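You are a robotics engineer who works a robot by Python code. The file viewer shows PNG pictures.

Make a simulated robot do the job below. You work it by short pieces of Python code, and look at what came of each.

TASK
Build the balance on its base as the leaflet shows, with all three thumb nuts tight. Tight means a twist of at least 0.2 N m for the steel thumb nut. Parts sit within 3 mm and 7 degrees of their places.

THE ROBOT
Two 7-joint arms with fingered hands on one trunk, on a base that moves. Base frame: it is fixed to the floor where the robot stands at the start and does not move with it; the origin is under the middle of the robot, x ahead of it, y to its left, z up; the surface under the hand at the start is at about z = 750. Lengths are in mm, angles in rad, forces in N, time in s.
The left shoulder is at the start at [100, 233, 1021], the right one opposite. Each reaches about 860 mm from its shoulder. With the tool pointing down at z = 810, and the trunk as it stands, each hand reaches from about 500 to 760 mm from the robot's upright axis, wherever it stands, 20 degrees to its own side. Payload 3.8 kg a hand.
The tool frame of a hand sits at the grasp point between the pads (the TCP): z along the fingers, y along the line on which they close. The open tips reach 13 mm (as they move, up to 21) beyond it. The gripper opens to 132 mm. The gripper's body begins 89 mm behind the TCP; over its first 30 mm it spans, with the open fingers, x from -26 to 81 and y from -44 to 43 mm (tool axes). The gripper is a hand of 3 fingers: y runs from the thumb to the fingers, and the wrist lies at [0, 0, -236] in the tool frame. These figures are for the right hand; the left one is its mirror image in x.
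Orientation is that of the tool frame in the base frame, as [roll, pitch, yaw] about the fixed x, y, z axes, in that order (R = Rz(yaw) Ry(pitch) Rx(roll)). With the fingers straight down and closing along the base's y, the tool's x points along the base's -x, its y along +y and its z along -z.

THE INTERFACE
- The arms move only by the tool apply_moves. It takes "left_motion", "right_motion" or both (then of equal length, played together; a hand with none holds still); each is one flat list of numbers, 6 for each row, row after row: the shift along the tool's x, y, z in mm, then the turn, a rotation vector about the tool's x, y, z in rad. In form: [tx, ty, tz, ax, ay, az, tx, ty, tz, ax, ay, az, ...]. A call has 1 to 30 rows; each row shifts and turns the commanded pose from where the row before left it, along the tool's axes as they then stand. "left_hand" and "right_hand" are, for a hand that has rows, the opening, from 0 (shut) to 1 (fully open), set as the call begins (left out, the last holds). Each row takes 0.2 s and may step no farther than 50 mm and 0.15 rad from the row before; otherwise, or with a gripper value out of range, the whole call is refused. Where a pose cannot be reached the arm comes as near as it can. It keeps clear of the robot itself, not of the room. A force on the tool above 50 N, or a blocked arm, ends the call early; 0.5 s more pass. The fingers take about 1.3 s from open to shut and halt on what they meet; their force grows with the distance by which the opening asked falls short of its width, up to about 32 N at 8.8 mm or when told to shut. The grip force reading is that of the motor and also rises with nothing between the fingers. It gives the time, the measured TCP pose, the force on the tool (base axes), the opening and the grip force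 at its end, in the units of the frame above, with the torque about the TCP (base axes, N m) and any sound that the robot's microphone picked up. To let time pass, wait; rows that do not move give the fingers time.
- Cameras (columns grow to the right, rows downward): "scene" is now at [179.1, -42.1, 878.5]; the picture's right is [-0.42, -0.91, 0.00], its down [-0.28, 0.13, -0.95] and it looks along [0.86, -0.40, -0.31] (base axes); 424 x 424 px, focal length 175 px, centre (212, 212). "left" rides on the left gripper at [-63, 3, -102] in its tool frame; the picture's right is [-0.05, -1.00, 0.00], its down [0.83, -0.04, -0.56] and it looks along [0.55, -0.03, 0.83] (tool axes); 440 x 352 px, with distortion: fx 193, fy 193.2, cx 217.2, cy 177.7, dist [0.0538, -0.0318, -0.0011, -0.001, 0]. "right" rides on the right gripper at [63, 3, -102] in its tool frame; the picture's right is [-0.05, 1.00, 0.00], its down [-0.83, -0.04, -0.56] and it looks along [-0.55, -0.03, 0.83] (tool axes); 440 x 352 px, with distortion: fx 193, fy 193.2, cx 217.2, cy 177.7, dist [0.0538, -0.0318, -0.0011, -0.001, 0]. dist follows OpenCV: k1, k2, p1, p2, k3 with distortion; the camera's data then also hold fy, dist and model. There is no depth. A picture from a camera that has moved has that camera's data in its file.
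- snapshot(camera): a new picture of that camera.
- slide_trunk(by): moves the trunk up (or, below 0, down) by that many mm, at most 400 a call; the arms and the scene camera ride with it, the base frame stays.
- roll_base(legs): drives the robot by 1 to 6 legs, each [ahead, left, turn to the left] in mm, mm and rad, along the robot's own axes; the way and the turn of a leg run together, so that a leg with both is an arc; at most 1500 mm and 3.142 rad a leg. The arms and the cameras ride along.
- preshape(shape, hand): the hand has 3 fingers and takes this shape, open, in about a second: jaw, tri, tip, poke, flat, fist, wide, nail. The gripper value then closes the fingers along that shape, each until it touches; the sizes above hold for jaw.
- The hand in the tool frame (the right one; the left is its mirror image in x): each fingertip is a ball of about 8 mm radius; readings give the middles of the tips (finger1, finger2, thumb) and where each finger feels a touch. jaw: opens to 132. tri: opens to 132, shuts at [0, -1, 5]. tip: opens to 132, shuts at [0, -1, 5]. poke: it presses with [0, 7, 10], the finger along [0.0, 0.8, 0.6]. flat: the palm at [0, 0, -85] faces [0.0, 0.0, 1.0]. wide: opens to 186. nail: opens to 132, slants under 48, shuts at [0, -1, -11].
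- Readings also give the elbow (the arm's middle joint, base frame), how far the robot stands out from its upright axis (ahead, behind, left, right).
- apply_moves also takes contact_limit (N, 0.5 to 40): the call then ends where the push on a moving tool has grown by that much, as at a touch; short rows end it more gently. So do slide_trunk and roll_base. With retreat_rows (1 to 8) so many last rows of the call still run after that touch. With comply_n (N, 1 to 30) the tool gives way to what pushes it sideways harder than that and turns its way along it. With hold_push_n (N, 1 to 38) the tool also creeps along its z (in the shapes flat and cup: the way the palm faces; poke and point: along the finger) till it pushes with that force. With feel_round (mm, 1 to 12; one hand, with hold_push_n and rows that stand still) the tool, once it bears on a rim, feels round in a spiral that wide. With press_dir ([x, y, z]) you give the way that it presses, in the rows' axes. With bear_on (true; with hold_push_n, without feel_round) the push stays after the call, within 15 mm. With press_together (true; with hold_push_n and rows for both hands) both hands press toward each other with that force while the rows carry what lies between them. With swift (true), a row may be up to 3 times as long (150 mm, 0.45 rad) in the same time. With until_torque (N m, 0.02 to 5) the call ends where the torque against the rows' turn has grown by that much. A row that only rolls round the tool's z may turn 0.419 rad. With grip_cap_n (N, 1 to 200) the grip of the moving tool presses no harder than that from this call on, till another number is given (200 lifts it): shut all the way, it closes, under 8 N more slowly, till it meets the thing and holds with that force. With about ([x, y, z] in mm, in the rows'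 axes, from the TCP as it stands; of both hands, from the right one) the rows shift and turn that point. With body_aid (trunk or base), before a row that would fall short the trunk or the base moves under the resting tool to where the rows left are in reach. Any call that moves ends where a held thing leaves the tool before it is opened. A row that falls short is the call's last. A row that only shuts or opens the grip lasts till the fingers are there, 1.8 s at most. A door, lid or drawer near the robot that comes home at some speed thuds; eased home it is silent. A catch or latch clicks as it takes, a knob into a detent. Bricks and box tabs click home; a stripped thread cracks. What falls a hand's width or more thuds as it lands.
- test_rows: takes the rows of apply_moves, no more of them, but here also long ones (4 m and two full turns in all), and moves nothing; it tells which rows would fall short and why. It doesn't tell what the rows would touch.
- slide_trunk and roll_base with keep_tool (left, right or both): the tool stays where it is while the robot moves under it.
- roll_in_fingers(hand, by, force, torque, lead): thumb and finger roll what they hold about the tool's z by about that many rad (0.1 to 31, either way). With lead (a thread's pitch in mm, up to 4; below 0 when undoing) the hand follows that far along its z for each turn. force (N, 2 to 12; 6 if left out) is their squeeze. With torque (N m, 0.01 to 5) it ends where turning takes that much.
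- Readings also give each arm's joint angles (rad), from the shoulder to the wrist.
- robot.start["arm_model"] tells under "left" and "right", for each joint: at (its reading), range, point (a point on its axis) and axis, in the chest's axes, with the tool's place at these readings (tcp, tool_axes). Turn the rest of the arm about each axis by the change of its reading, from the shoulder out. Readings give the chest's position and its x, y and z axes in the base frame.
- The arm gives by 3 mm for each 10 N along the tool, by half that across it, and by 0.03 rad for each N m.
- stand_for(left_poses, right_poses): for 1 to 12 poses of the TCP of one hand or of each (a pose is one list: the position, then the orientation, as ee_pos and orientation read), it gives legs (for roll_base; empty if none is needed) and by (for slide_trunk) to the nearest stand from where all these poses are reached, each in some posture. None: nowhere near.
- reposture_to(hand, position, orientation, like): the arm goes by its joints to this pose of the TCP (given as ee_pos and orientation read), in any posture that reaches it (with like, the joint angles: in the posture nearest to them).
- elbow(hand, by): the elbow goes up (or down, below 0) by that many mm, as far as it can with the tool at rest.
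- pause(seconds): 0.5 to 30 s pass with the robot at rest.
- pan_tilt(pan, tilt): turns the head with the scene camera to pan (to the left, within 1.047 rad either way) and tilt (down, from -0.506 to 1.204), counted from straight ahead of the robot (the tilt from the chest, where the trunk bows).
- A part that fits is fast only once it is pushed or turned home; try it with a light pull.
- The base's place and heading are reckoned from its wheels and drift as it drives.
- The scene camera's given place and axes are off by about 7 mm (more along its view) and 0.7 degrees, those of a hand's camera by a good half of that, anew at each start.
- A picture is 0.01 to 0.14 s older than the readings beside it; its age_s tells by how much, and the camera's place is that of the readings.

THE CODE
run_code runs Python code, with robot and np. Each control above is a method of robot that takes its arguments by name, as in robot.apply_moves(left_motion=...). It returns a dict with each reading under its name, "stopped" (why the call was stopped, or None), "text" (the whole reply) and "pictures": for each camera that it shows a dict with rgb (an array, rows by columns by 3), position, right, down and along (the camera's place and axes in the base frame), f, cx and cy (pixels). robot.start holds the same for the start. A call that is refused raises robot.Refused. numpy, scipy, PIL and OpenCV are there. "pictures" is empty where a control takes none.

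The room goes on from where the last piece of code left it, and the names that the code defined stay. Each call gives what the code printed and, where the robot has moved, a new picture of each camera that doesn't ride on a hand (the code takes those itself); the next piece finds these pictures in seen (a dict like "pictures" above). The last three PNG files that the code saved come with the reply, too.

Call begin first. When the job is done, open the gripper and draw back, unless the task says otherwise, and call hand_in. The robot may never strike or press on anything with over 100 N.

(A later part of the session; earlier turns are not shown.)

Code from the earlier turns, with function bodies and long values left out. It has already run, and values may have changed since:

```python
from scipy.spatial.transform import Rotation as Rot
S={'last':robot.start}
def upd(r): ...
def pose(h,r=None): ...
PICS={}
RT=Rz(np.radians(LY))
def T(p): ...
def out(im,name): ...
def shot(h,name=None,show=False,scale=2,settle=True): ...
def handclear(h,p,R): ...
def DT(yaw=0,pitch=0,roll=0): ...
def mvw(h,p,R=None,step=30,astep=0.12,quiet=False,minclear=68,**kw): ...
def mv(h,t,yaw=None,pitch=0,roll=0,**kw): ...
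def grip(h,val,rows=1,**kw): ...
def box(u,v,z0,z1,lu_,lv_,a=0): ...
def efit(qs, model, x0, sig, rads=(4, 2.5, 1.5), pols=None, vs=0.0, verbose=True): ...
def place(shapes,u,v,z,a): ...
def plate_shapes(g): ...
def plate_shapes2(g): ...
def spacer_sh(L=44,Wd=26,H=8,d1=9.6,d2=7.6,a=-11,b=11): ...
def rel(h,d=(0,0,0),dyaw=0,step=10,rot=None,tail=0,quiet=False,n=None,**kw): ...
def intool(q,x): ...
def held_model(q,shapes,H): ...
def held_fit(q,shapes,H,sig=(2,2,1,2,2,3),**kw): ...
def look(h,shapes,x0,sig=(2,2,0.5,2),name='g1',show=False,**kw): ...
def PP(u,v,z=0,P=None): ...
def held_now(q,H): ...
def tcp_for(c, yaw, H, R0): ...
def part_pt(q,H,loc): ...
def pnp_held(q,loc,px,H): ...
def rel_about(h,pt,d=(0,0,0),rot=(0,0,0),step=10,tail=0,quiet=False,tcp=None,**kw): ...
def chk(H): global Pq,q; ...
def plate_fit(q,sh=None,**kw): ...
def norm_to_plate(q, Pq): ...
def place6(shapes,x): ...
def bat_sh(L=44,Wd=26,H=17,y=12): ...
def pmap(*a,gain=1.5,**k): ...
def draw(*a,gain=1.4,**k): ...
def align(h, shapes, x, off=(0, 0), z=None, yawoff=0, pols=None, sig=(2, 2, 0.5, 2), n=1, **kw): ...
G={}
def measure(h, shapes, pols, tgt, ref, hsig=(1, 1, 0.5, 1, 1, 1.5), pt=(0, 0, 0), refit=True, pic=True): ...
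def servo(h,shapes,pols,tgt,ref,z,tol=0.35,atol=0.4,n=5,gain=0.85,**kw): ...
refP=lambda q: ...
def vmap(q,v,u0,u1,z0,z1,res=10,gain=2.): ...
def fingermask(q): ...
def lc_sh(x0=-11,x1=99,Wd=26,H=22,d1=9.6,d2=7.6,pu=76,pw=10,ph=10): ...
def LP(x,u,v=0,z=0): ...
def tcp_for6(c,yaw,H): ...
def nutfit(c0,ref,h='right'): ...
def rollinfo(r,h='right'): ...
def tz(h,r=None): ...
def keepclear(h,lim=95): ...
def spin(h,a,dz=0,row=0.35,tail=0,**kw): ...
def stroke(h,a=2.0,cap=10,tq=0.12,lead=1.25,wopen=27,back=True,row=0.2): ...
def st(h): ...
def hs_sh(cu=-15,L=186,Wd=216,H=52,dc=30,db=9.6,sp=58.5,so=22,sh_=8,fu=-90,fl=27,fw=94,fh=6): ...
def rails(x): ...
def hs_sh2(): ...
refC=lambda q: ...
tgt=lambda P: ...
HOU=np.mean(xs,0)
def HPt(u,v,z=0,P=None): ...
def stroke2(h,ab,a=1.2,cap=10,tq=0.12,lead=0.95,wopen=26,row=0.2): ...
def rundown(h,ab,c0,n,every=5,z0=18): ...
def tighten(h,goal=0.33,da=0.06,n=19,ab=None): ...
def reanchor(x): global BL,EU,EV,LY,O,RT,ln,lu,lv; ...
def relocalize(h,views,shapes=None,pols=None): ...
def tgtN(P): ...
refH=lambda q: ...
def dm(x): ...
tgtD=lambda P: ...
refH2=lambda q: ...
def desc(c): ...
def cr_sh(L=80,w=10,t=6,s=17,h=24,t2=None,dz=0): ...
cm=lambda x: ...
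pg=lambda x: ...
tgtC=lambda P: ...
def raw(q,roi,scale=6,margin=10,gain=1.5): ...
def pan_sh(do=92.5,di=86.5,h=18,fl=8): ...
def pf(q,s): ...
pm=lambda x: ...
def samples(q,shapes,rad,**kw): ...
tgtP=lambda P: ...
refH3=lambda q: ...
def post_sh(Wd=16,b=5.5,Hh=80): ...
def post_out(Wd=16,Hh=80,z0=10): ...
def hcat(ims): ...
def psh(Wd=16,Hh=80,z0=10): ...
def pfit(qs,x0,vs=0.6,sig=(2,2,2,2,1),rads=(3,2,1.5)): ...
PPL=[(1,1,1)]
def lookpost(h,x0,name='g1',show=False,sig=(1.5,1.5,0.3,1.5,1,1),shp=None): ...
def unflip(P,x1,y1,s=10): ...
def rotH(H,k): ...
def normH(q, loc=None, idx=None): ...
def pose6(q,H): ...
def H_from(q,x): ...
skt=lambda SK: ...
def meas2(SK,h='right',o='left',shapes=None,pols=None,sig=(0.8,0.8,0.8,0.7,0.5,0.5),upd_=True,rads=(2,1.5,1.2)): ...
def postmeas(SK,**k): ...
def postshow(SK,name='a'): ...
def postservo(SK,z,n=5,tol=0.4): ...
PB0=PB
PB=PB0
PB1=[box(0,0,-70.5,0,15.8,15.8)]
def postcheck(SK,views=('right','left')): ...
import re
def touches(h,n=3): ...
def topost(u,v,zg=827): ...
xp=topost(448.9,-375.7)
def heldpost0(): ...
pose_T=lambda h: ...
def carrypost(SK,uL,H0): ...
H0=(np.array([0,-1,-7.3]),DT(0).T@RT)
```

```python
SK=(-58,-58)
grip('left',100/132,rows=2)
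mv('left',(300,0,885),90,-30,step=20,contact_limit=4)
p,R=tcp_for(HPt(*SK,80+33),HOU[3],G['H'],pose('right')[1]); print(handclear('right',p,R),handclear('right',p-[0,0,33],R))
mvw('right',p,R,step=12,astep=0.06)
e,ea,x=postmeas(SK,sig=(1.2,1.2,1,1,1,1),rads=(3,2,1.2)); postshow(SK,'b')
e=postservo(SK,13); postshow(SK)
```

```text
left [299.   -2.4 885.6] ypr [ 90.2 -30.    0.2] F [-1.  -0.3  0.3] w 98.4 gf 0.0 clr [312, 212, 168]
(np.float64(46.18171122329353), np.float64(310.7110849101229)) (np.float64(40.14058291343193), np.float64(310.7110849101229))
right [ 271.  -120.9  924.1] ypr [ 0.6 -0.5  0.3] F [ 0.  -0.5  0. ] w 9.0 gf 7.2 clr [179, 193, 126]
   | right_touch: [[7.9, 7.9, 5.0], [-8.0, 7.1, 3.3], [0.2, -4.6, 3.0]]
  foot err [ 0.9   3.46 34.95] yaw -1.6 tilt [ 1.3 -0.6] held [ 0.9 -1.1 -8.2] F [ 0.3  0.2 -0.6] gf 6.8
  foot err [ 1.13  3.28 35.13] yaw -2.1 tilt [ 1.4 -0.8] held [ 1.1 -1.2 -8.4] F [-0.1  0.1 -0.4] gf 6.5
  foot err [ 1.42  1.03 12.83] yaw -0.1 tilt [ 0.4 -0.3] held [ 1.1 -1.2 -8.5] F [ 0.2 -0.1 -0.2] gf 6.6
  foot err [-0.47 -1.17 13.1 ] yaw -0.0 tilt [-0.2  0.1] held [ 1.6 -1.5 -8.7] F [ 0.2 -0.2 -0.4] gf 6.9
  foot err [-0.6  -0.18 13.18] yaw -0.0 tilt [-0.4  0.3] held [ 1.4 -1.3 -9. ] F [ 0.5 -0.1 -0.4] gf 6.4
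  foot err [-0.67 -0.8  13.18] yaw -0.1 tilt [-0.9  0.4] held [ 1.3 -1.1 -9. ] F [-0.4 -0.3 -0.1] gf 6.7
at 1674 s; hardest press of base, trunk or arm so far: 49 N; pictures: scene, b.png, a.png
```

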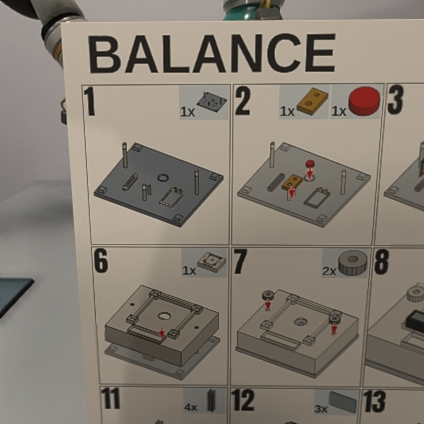

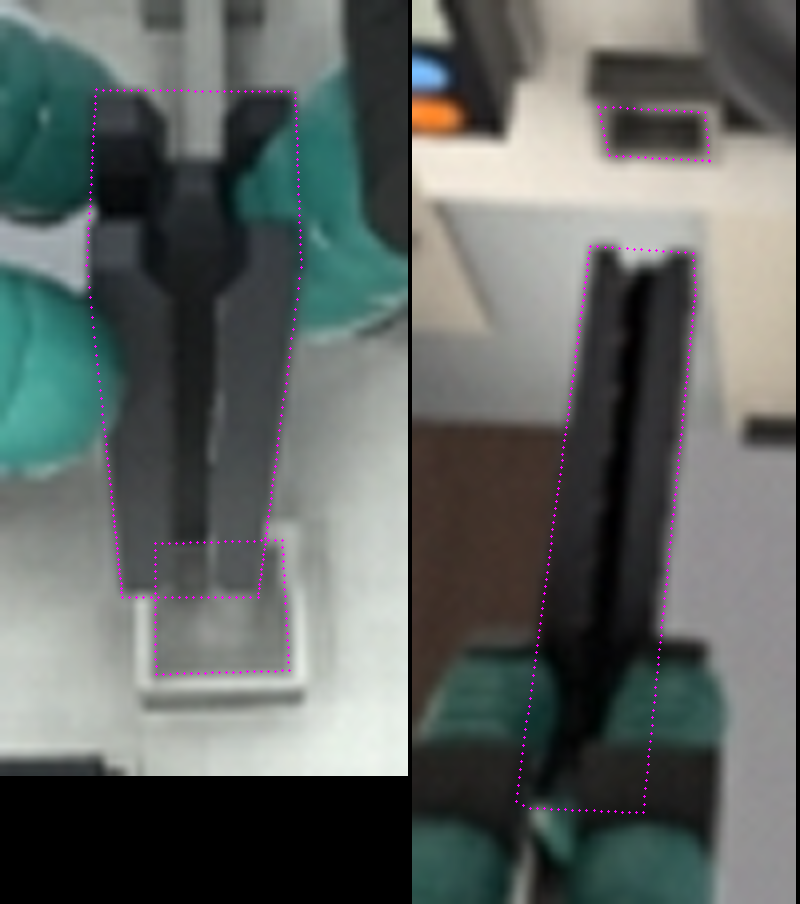

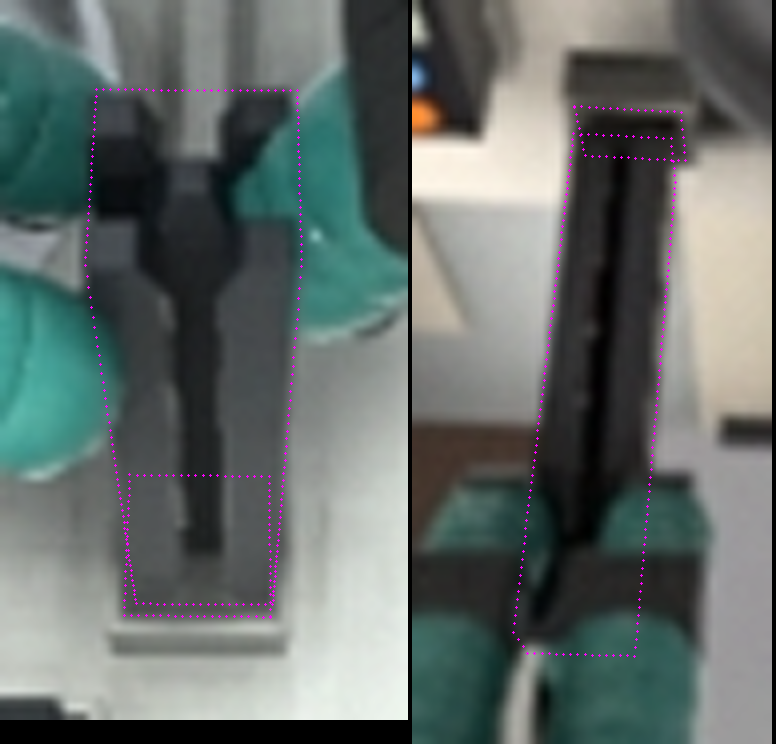

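```python
G['H']=(np.array([0.6,-1.1,-7.9]),G['H'][1])
rel('right',(0.7,0.7,-1),quiet=True)
e,ea,x=postmeas(SK,sig=(0.6,0.6,0.3,0.7,0.5,0.4))
if np.hypot(*e[:2])<0.8:
    r=rel('right',(0,0,-15),step=0.8,contact_limit=1.8)
    PB=PB1; e,ea,x=postmeas(SK,sig=(0.6,0.6,0.3,0.7,0.5,0.4)); postshow(SK); PB=PB0
```

```text
foot err [ 0.17  0.57 10.97] yaw -0.2 tilt [-0.8  0.7] held [ 0.9 -1.1 -7.9] F [ 0.  -0.3 -0.6] gf 6.6
STOPPED stopped in row 5 (right hand): the force on the tool changed by as much as was asked; the commanded pose now lies on the row's line, as far along as the tool got
right [ 270.4 -121.9  898.5] ypr [ 2.7 -1.1 -0.7] F [ 0.1 -0.5  0.6] w 9.0 gf 6.6 clr [172, 178, 127]
   | right_touch: [[7.8, 7.4, 4.1], [-7.3, 6.8, 3.6], [-0.5, -4.8, 3.1]]
  foot err [0.26 0.77 9.34] yaw -0.3 tilt [-0.4  0.8] held [ 0.7 -1.2 -8. ] F [ 0.  -0.4  0.1] gf 6.6
at 1677 s; hardest press of base, trunk or arm so far: 49 N; pictures: scene, a.png
```

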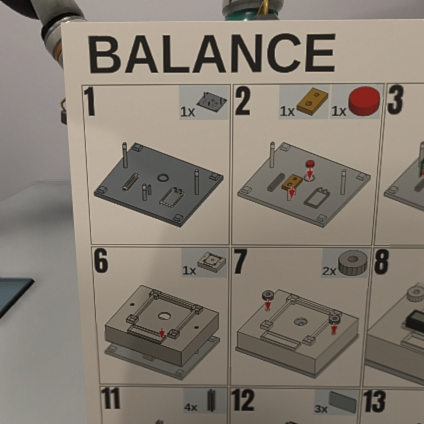

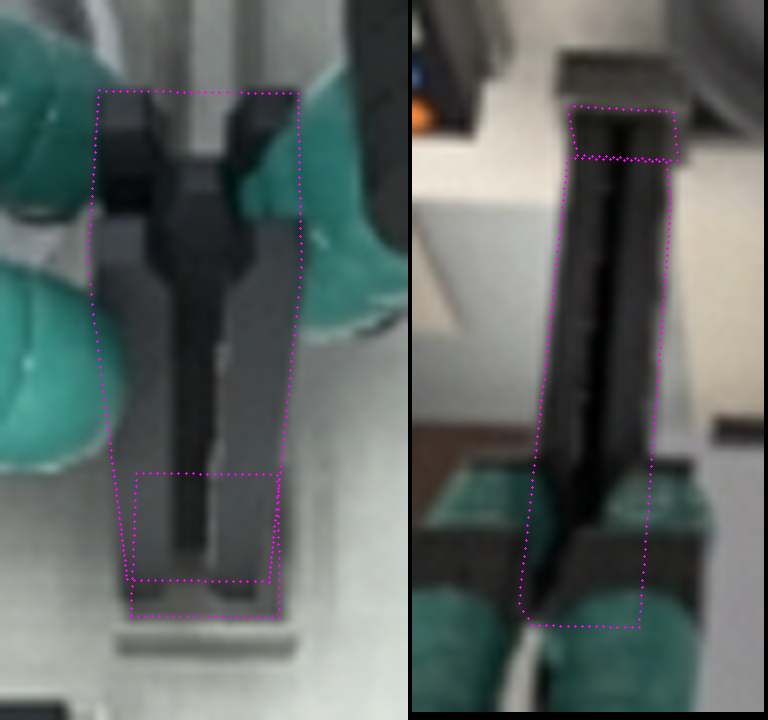

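```python
roi=place([box(SK[0],SK[1],5,18,26,26)],*HOU)[0]
ft=place6([box(0,0,-80,-79.9,15.8,15.8)],G['x'])
out(np.vstack([hcat([raw(G['qn'],roi,16,2,gain=2.0),draw(G['qn'],ft+skt(SK),16,2,gain=2.0,roi=roi)])]),'a')
out(np.vstack([hcat([raw(G['qln'],roi,20,2,gain=2.0),draw(G['qln'],ft+skt(SK),20,2,gain=2.0,roi=roi)])]),'b')
```

```text
at 1677 s; hardest press of base, trunk or arm so far: 49 N; pictures: a.png, b.png
```

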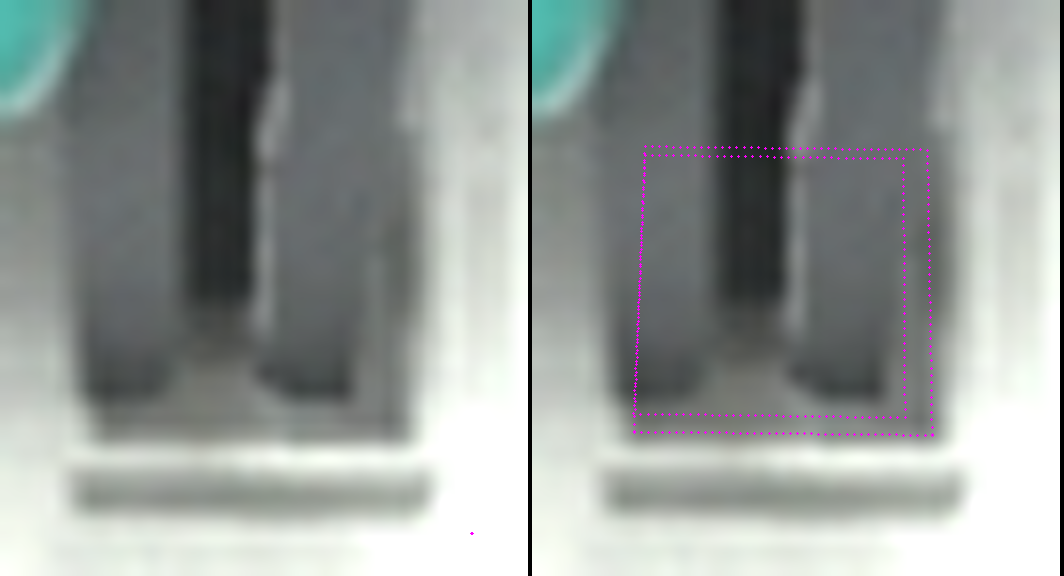

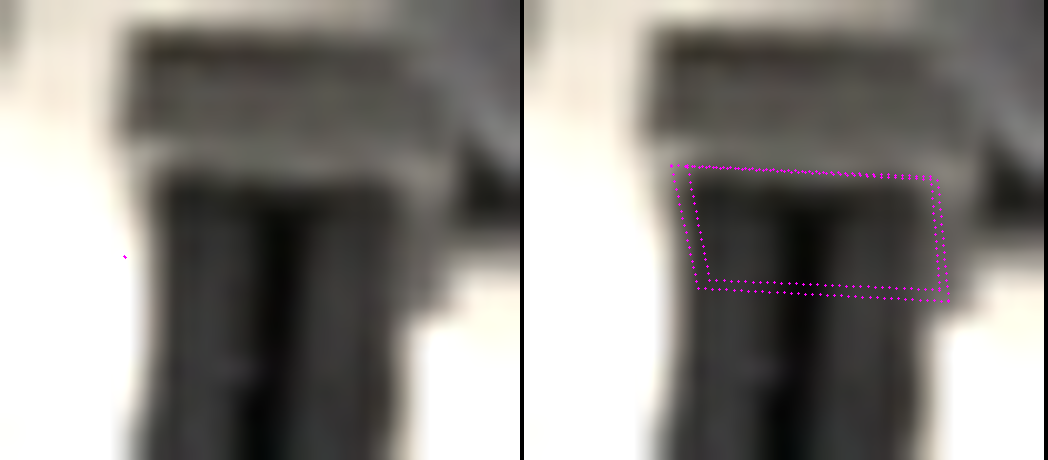

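```python
rel('right',(0,0,2),quiet=True); rel('right',(-0.8,-2.0,0),quiet=True)
def footshow(SK,name='a'):
    roi=place([box(SK[0],SK[1],5,18,26,26)],*HOU)[0]; ft=place6([box(0,0,-80,-79.9,15.4,15.4)],G['x'])
    out(np.vstack([hcat([raw(G['qn'],roi,14,2,gain=1.8),draw(G['qn'],ft+skt(SK),14,2,gain=1.8,roi=roi),draw(G['qln'],ft+skt(SK),18,2,gain=1.8,roi=roi)])]),name)
e,ea,x=postmeas(SK,sig=(0.6,0.6,0.3,0.7,1.0,0.6),rads=(3,2,1.2)); footshow(SK)
```

```text
foot err [ 0.01 -0.82 11.35] yaw -0.4 tilt [0.1 1.1] held [ 0.6 -1.3 -8.1] F [-0.1 -0.  -0.4] gf 6.5
at 1679 s; hardest press of base, trunk or arm so far: 49 N; pictures: scene, a.png
```

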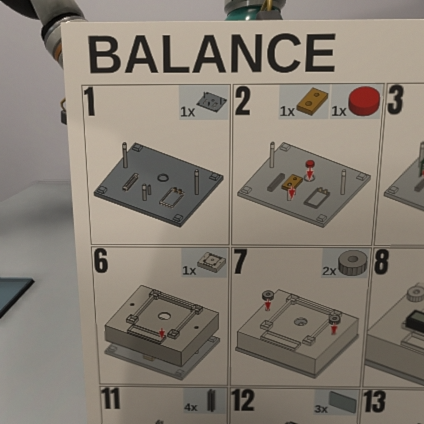

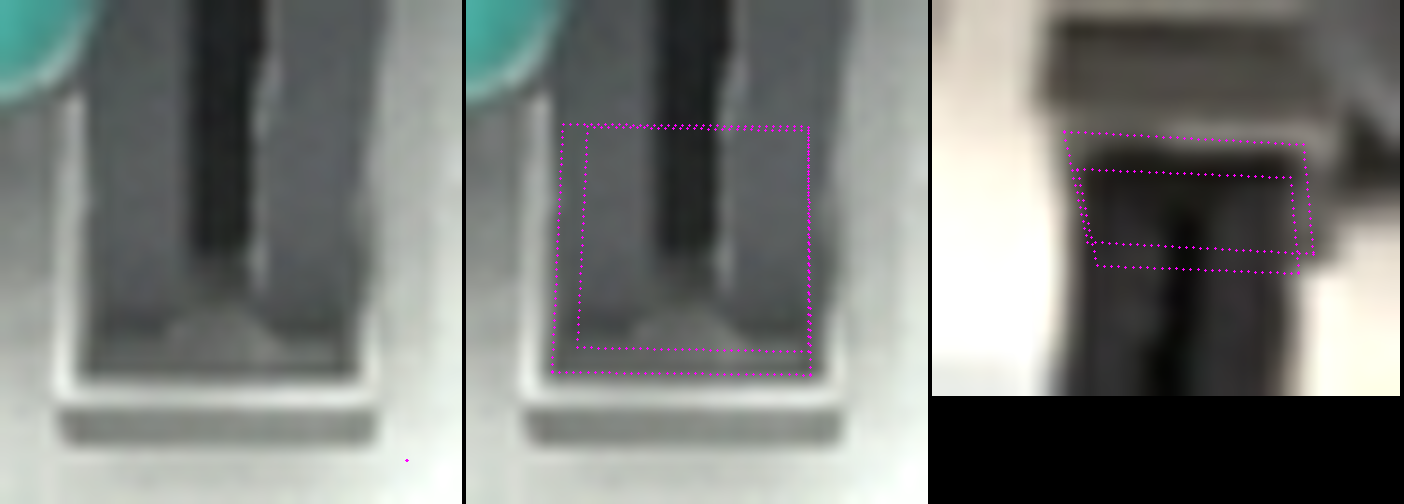

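```python
rel('right',(-0.5,0,-1),quiet=True)
r=rel('right',(0,0,-14),step=0.8,contact_limit=1.8)
PB=PB1; e,ea,x=postmeas(SK,sig=(0.6,0.6,0.3,0.7,0.8,0.4)); footshow(SK); PB=PB0
```

```text
STOPPED stopped in row 16 (right hand): the force on the tool changed by as much as was asked; the commanded pose now lies on the row's line, as far along as the tool got
right [ 269.5 -123.9  889.4] ypr [ 2.7 -1.1 -0.7] F [0.9 0.  0.4] w 7.2 gf 6.7 clr [168, 171, 125]
   | right_touch: [[7.6, 7.1, 4.3], [-7.2, 6.7, 5.0], [0.4, -4.8, 2.9]]
  foot err [-1.36 -1.6  -0.09] yaw -0.5 tilt [-0.3  1. ] held [ 0.6 -1.3 -7.8] F [-0.   0.2  0.1] gf 6.7
at 1683 s; hardest press of base, trunk or arm so far: 49 N; pictures: scene, a.png
```

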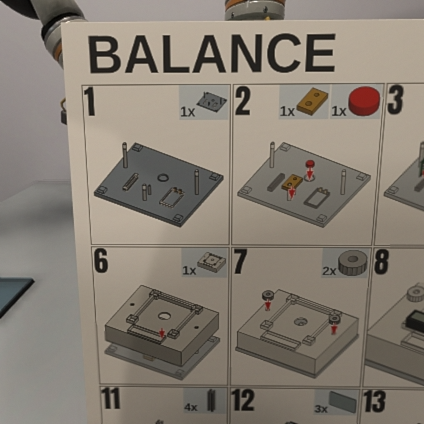

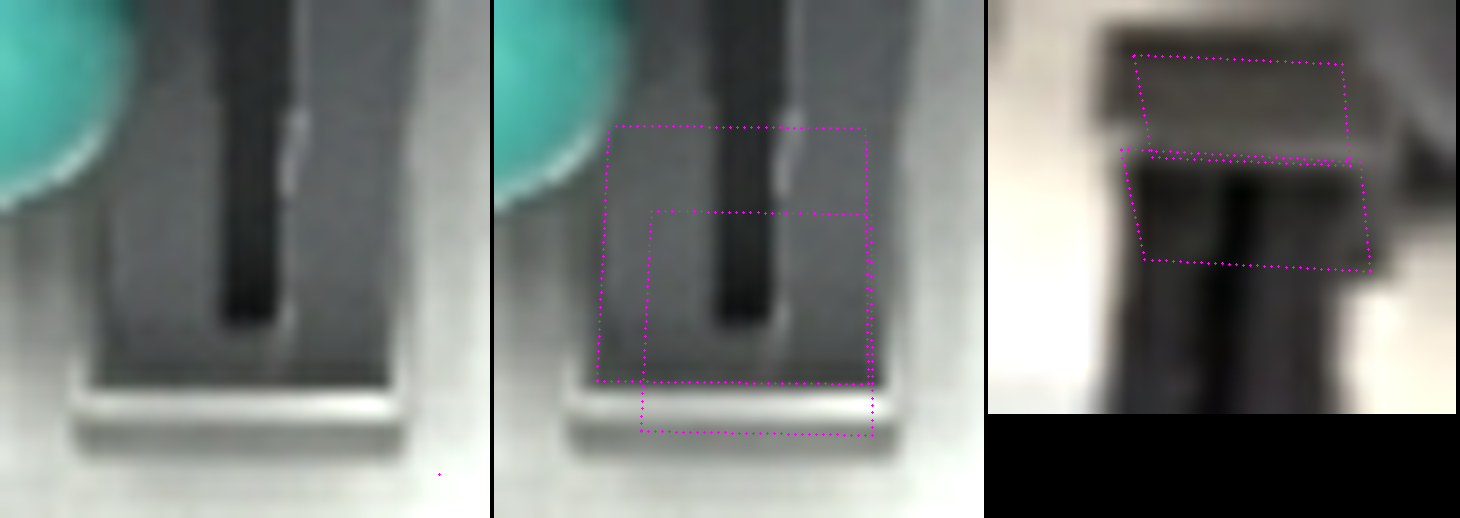

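```python
grip('right',34/132,rows=5); st('right')
rel('right',(0,0,30),step=5,contact_limit=2.5)
x=postcheck(SK)
rel('right',(0,0,15),quiet=True)
mv('right',(340,-250,940),-45,quiet=True)
xp=topost(448.6,-435.3)
grip('right',0,rows=6,grip_cap_n=3); st('right'); print(touches('right'),S['last']['right_fingertips'])
q=shot('right','g2')
out(hcat([raw(PICS[n],box(xp[0],xp[1],757,842,50,30),7,4,gain=2.0) for n in ('g1','g2')]),'b')
```

```text
right [ 269.8 -125.5  889.1] ypr [ 2.7 -1.1 -0.7] F [-0.   0.   0.1] w 34.7 gf 0.1 clr [168, 171, 125]
right [ 270.  -124.6  919.7] ypr [ 2.7 -1.1 -0.7] F [-0.3 -0.1  0.4] w 34.7 gf 0.1 clr [178, 191, 125]
post top err [-0.15  0.24 -0.54] yaw -1.4 tilt [-1.4  0.4]
fit [ 449.13 -434.4   836.93   -0.74    0.38    0.01] sd [0.09 0.34 0.25 0.72 0.27 0.31] n [61] rms 0.32 
  tcp [ 450.5 -432.3  856.7] part-tcp [ -1.33  -2.14 -19.78] yaw [-90.91  -0.32   0.11]
right [ 448.9 -435.2  827.7] ypr [-91.   -0.3   0.1] F [0.5 0.2 0.4] w 31.4 gf 0.0 clr [136, 143, 303]
part-tcp [0.31 0.32 9.72]
right [ 449.  -435.   827.7] ypr [-90.9  -0.3   0.2] F [-0.3 -0.   0. ] w 12.8 gf 2.9 clr [136, 142, 303]
   | right_touch: [[5.7, 9.9, 4.6], [-11.0, 9.3, 5.5], [-0.5, -6.0, 4.0]]
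[[ 6.4    9.633  3.8  ]
 [-9.8    9.167  5.1  ]
 [ 0.033 -5.8    4.333]] [[11.7, 15.4, 5.3], [-11.9, 16.0, 5.6], [-0.1, -12.9, 2.8]]
at 1705 s; hardest press of base, trunk or arm so far: 49 N; pictures: scene, a.png, b.png
```

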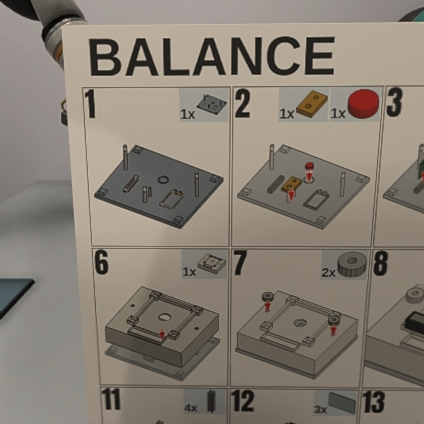

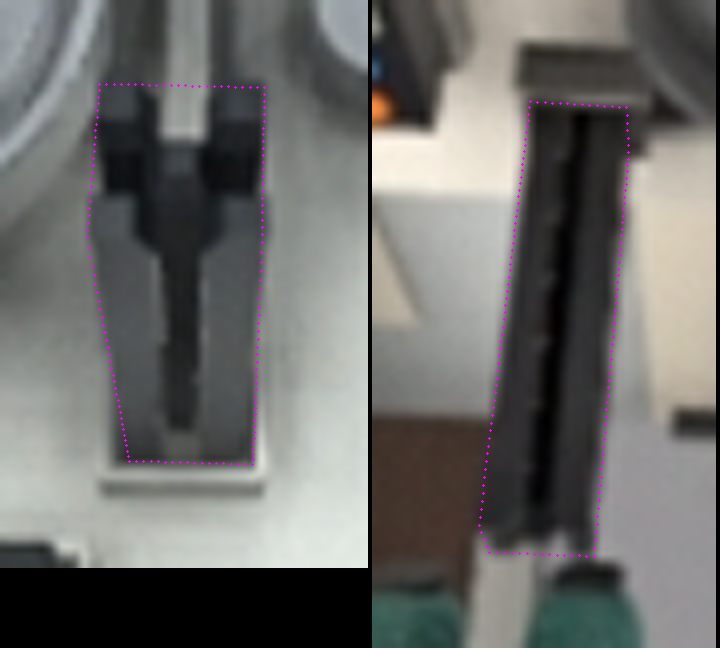

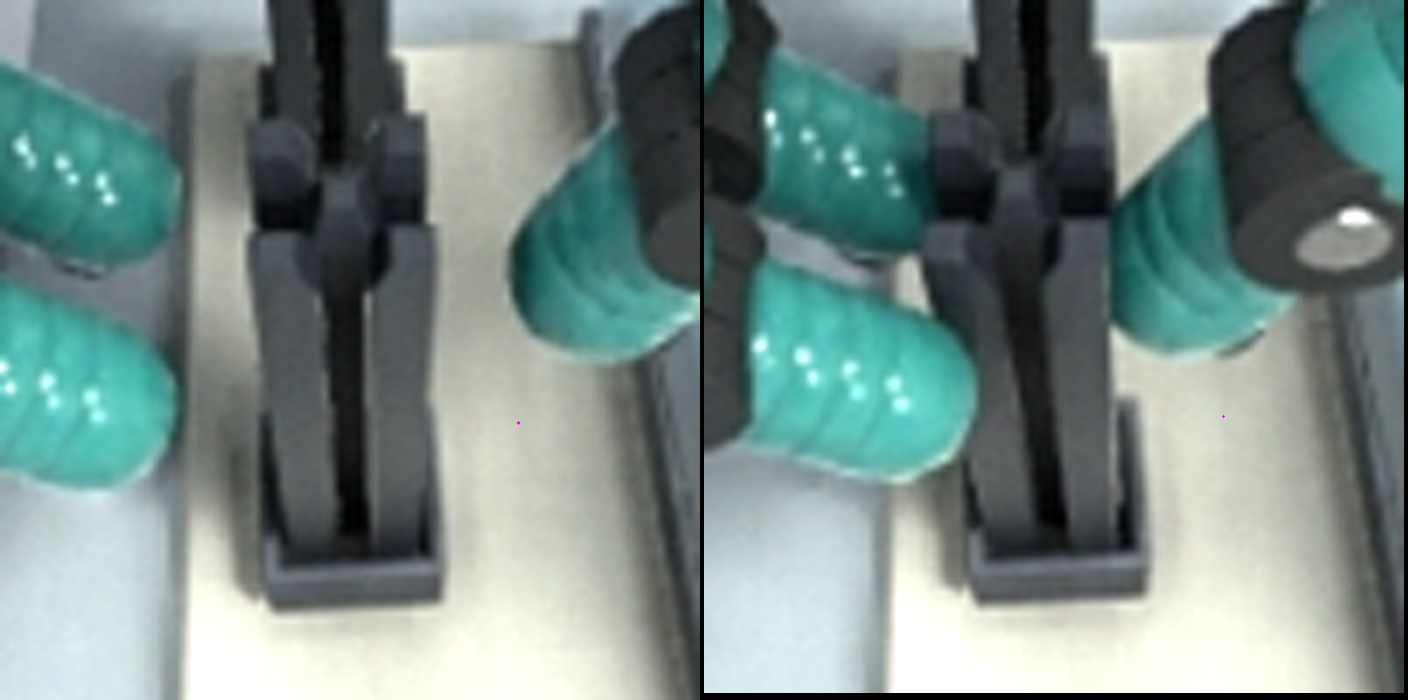

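```python
def centrepost(n=3):
    for i in range(n):
        tc=touches('right'); ex=(tc[0,0]+tc[1,0])/2; ey=(tc[0,1]+tc[1,1])/4+tc[2,1]/2; print('offset',round(ex,2),round(ey,2),pose_T('right').round(1))
        if abs(ex)<0.7: return True
        grip('right',26/132,rows=4); rel('right',(-0.5*ey if i==0 else 0,ex*0.9,0),quiet=True); grip('right',0,rows=5,grip_cap_n=3)
    return False
okk=centrepost(4); print(okk)
q=shot('right','g2')
out(hcat([raw(PICS[n],box(xp[0],xp[1],757,842,50,30),7,4,gain=2.0) for n in ('g1','g2')]),'b')
```

```text
offset -2.17 1.65 [ 449.  -435.   827.8]
offset 0.92 0.85 [ 448.8 -437.1  826.7]
offset -1.13 0.65 [ 448.6 -435.8  827.8]
offset 1.28 -1.06 [ 448.4 -437.3  826.6]
False
at 1727 s; hardest press of base, trunk or arm so far: 49 N; pictures: scene, b.png
```

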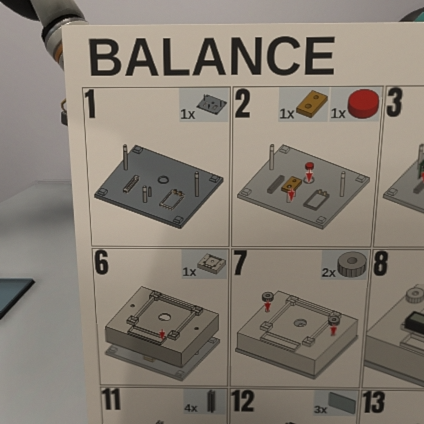

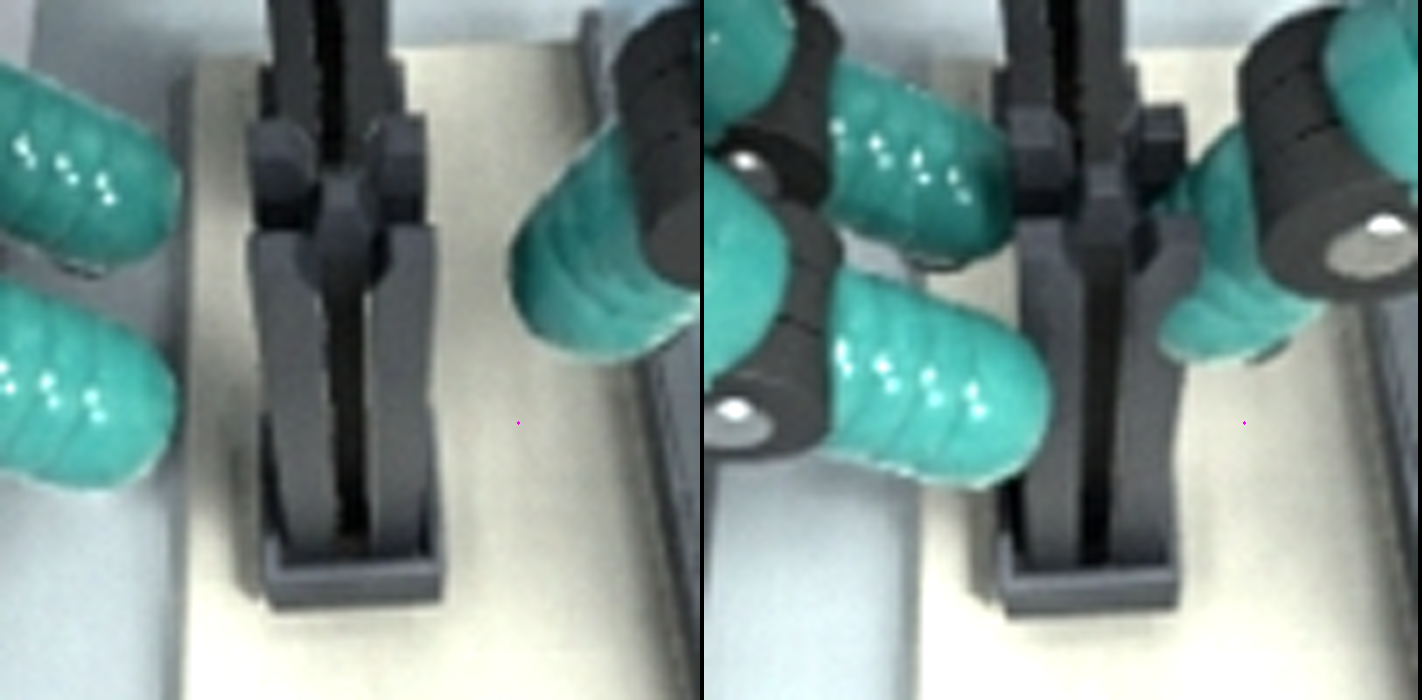

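```python
print(touches('right',4),S['last']['right_fingertips']); st('right')
```

```text
[[ 7.15   5.95   5.175]
 [-9.175  7.275  5.1  ]
 [-0.2   -6.05   3.125]] [[11.6, 11.2, 5.5], [-12.9, 13.4, 4.8], [0.3, -13.4, 3.6]]
right [ 446.9 -434.7  825.7] ypr [-90.9  -0.3   0.2] F [ 0.5 -0.1  0.3] w 8.8 gf 3.6 clr [136, 142, 302]
   | right_touch: [[7.7, 5.1, 5.2], [-9.6, 6.9, 4.7], [0.4, -6.3, 3.7]]
at 1729 s; hardest press of base, trunk or arm so far: 49 N; pictures: scene
```

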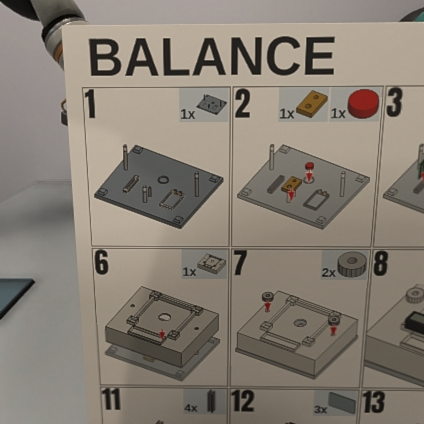

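```python
rel('right',(2.2,-1.0,0),quiet=True)
grip('right',0,rows=3,grip_cap_n=6); st('right')
rel('right',(0,0,17),step=1.5,contact_limit=4); print(touches('right'),S['last']['right_fingertips'])
q=shot('right','g2')
out(hcat([raw(PICS[n],box(xp[0],xp[1],757,858,50,30),7,4,gain=2.0) for n in ('g2',)]),'a')
```

```text
right [ 451.  -436.8  825.7] ypr [-90.9  -0.3   0.2] F [ 0.  -0.  -0.3] w 9.3 gf 4.6 clr [134, 141, 304]
   | right_touch: [[6.8, 5.8, 4.1], [-8.6, 6.3, 4.7], [0.3, -6.3, 3.0]]
right [ 450.6 -436.2  843.3] ypr [-90.9  -0.3   0.2] F [ 0.6 -0.7 -0.6] w 9.4 gf 5.3 clr [144, 153, 305]
   | right_touch: [[7.3, 6.0, 4.9], [-8.5, 6.0, 4.3], [-1.4, -6.4, 2.9]]
[[ 6.433  5.633  4.933]
 [-9.3    6.267  4.7  ]
 [-1.167 -5.8    3.167]] [[11.6, 11.2, 5.5], [-11.8, 12.4, 4.5], [0.4, -11.6, 4.3]]
at 1735 s; hardest press of base, trunk or arm so far: 49 N; pictures: scene, a.png
```

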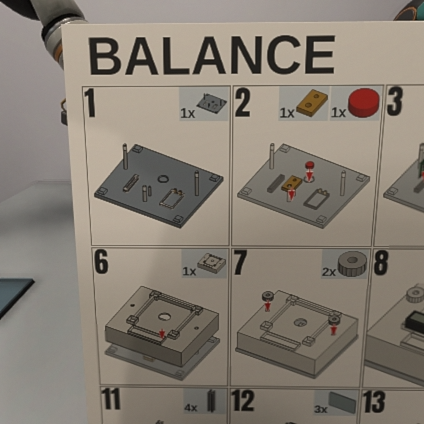

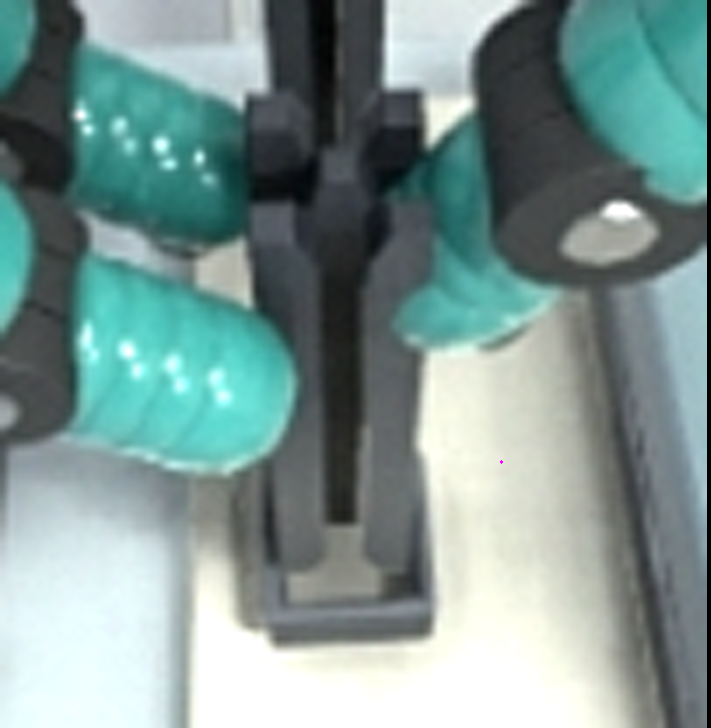

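```python
mv('left',(340,70,895),90,-30,step=25,quiet=True); mv('left',(365,95,875),90,-30,step=20,contact_limit=4)
H0=(np.array([-1.2,-1.5,-11]),DT(0).T@RT)
H=carrypost(None,None,H0)
SK=(58,58)
mv('right',(329,-200,928),step=14,quiet=True); mv('right',(329,-60,928),step=14,quiet=True)
p,R=tcp_for(HPt(*SK,80+36),HOU[3],G['H'],pose('right')[1])
mvw('right',p,R,step=12,astep=0.06)
e,ea,x=postmeas(SK,sig=(1.2,1.2,1,1,1,1),rads=(3,2,1.2)); postshow(SK,'a')
```

```text
left [362.9  95.4 877.2] ypr [ 90.  -29.7  -0.4] F [-0.1  0.2 -0.2] w 98.4 gf 0.0 clr [317, 313, 266]
right [ 349.7 -225.7  924.7] ypr [ 0.2 -0.   0.1] F [0.1 0.1 0.1] w 8.7 gf 4.0 clr [180, 192, 203]
   | right_touch: [[5.5, 5.3, 5.1], [-10.6, 6.6, 4.8], [-0.9, -6.1, 2.5]]
fit [-0.8  -0.63 -0.13 -0.1   0.92  1.37] sd [0.24 0.13 0.24 0.2  0.24 0.9 ] n [65] rms 0.18 
(array([ 351.656, -228.324,  936.969]), array([ 0.264,  0.881, -1.219])) [ -1.996  -2.133 -11.128]
right [385.2  -7.9 921.2] ypr [0.5 0.2 0.1] F [-0.3  0.1 -0.1] w 8.7 gf 4.0 clr [156, 175, 238]
   | right_touch: [[6.4, 6.5, 5.4], [-10.3, 6.3, 4.6], [-1.3, -5.4, 2.5]]
  foot err [ 0.15  0.45 36.45] yaw 0.3 tilt [0.5 0.3] held [ -1.9  -2.1 -11.4] F [-0.3  0.  -0.6] gf 3.9
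at 1757 s; hardest press of base, trunk or arm so far: 49 N; pictures: scene, b.png, a.png
```

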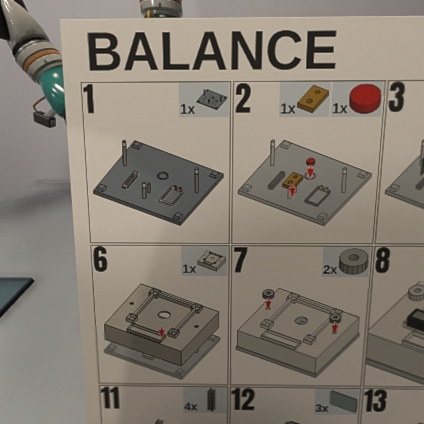

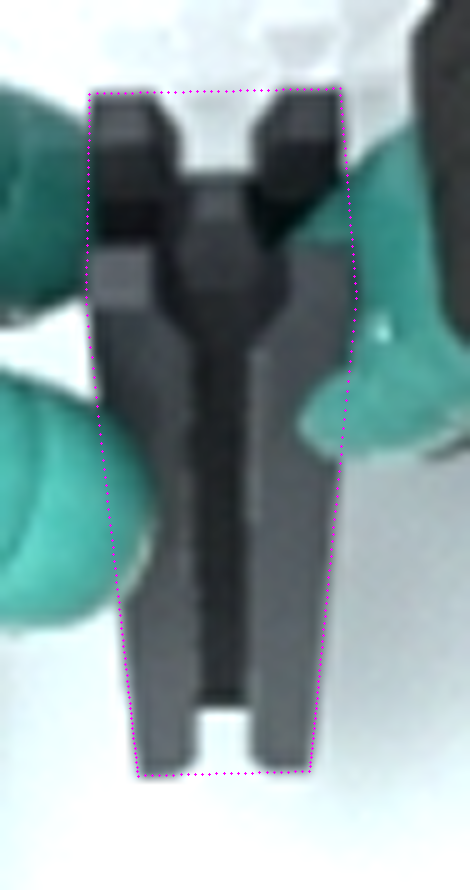

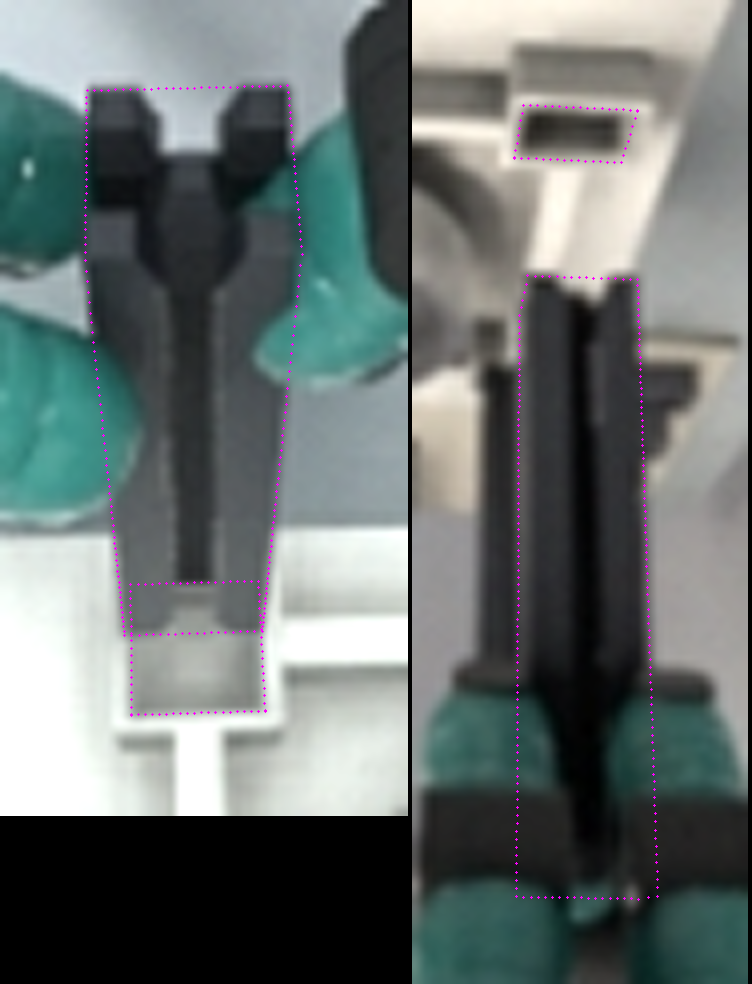

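```python
def postservo(SK,z,n=5,tol=0.45,gain=0.7):
    for i in range(n):
        e,ea,x=postmeas(SK,upd_=False,sig=(0.3,0.4,0.2,0.5,0.4,0.2))
        nz=Rot.from_euler('xyz',[x[4],x[5],x[3]],degrees=True).as_matrix()[:,2]; rv=np.degrees(np.cross(nz,[0,0,1]))
        if np.hypot(*e[:2])<tol and abs(ea)<1.5 and abs(e[2]-z)<1.5 and np.linalg.norm(rv)<1.5: break
        rot=np.r_[rv[:2]*0.8 if np.linalg.norm(rv)>1.2 else [0,0],-ea*0.85 if abs(ea)>1.2 else 0]
        if i<n-1: rel_about('right',G['bot'],(-e[0]*gain,-e[1]*gain,z-e[2]),rot,step=4,quiet=True,tcp=G['q']['tcp'],contact_limit=3)
    return e
e=postservo(SK,12.5); footshow(SK)
```

```text
foot err [ 0.11  0.38 36.42] yaw 0.4 tilt [0.5 0.4] held [ -1.9  -2.1 -11.4] F [ 0.5 -0.5 -0.2] gf 4.7
  foot err [ 1.29  0.21 11.54] yaw 0.3 tilt [0.5 0.4] held [ -1.9  -2.1 -11.4] F [ 0.5  0.2 -0.3] gf 3.9
  foot err [ 0.4   0.22 12.51] yaw 0.3 tilt [0.4 0.4] held [ -1.9  -2.1 -11.4] F [ 0.1  0.1 -0.4] gf 4.3
  foot err [ 0.29  0.25 12.47] yaw 0.2 tilt [0.4 0.4] held [ -1.9  -2.1 -11.4] F [ 0.4  0.  -0.5] gf 4.0
at 1761 s; hardest press of base, trunk or arm so far: 49 N; pictures: scene, a.png
```

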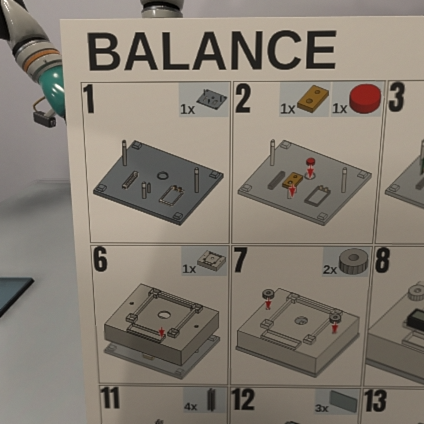

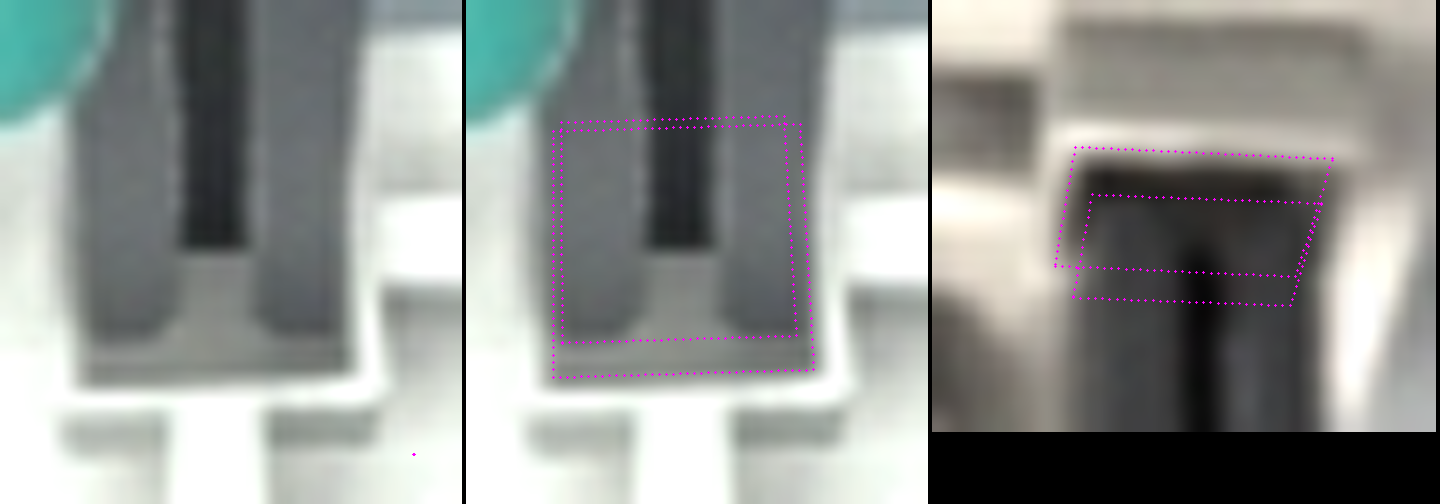

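```python
def postdown(SK):
    global PB
    r=rel('right',(-0.3,-0.2,-15.5),step=0.8,contact_limit=1.8)
    PB=PB1; e,ea,x=postmeas(SK,upd_=False,sig=(0.3,0.4,0.3,0.5,0.4,0.2)); footshow(SK,'b'); PB=PB0
    if e[2]<1.3:
        grip('right',34/132,rows=5); st('right'); rel('right',(0,0,32),step=5,contact_limit=2.5); postcheck(SK); return True
    return False
print(postdown(SK))
```

```text
STOPPED stopped in row 20 (right hand): the force on the tool changed by as much as was asked; the commanded pose now lies on the row's line, as far along as the tool got
right [385.6  -8.  885.9] ypr [0.5 0.1 0. ] F [0.1 0.8 1. ] w 8.7 gf 3.9 clr [145, 159, 239]
   | right_touch: [[6.3, 5.8, 4.6], [-9.7, 4.2, 5.8], [-0.3, -6.2, 2.3]]
  foot err [-0.06  0.26 -0.3 ] yaw 0.1 tilt [0.4 0.6] held [ -1.9  -2.1 -11.4] F [0.  0.1 0.6] gf 4.7
right [385.7  -8.1 885.7] ypr [0.5 0.1 0. ] F [-0.1 -0.1  0.1] w 35.4 gf 0.0 clr [144, 159, 239]
right [385.   -9.1 916.4] ypr [0.5 0.1 0. ] F [ 0.1 -0.2  0.3] w 34.7 gf 0.0 clr [157, 174, 238]
post top err [-0.02  0.23 -0.03] yaw 0.5 tilt [-0.5 -0.6]
True
at 1771 s; hardest press of base, trunk or arm so far: 49 N; pictures: scene, b.png, a.png
```

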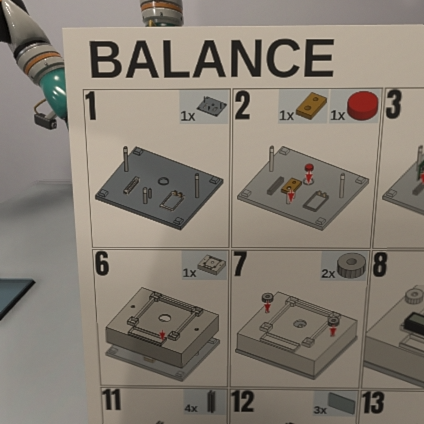

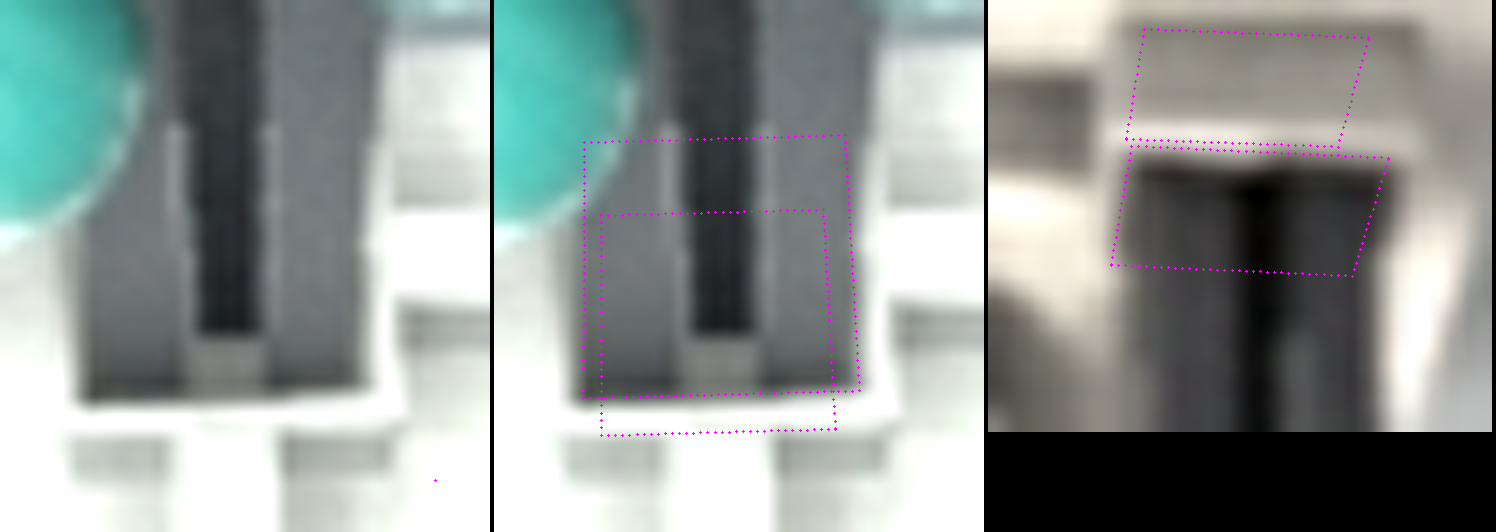

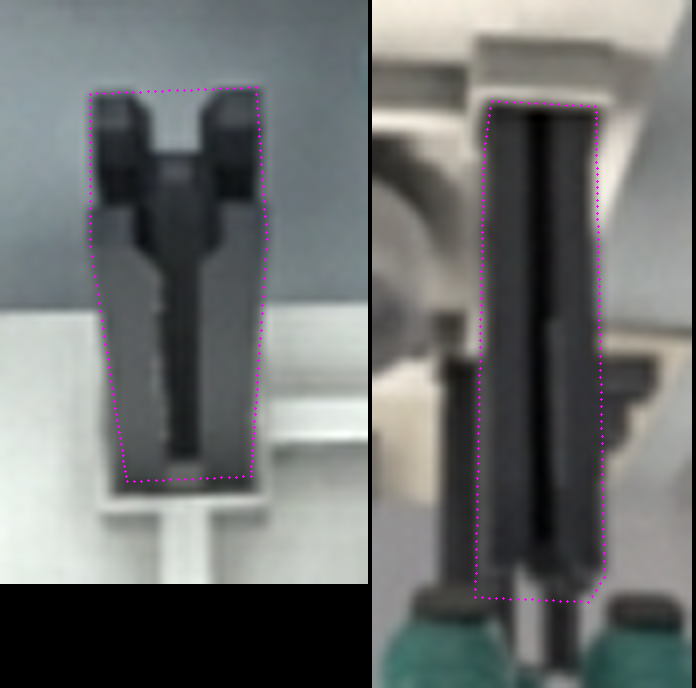

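```python
rel('right',(0,0,24),quiet=True)
mv('right',(380,-250,945),-30,quiet=True)
xp=topost(448.0,-495.5,zg=828)
grip('right',0,rows=6,grip_cap_n=3); st('right'); print(touches('right'),S['last']['right_fingertips'])
q=shot('right','g2')
out(hcat([raw(PICS[n],box(xp[0],xp[1],757,842,50,30),7,4,gain=2.0) for n in ('g1','g2')]),'b')
```

```text
fit [ 447.85 -494.72  836.95   -1.32    0.38   -0.17] sd [0.09 0.27 0.24 0.71 0.23 0.32] n [67] rms 0.33 
  tcp [ 449.1 -496.6  857.6] part-tcp [ -1.23   1.9  -20.66] yaw [-90.81  -0.02   0.37]
right [ 447.3 -494.9  828.6] ypr [-90.8  -0.1   0.3] F [-0.9 -0.3  0.1] w 32.4 gf 0.0 clr [137, 146, 309]
part-tcp [0.66 0.69 8.53]
right [ 447.2 -494.9  828.8] ypr [-90.9  -0.    0.4] F [ 0.1 -0.1  0. ] w 11.9 gf 2.8 clr [137, 146, 309]
   | right_touch: [[6.2, 9.0, 4.5], [-9.9, 8.1, 5.0], [-0.2, -8.3, 3.3]]
[[ 6.233  9.067  5.033]
 [-9.867  7.967  5.267]
 [-0.167 -8.467  4.267]] [[11.5, 12.3, 4.8], [-11.0, 14.5, 5.8], [0.0, -15.3, 3.2]]
at 1790 s; hardest press of base, trunk or arm so far: 49 N; pictures: scene, b.png
```

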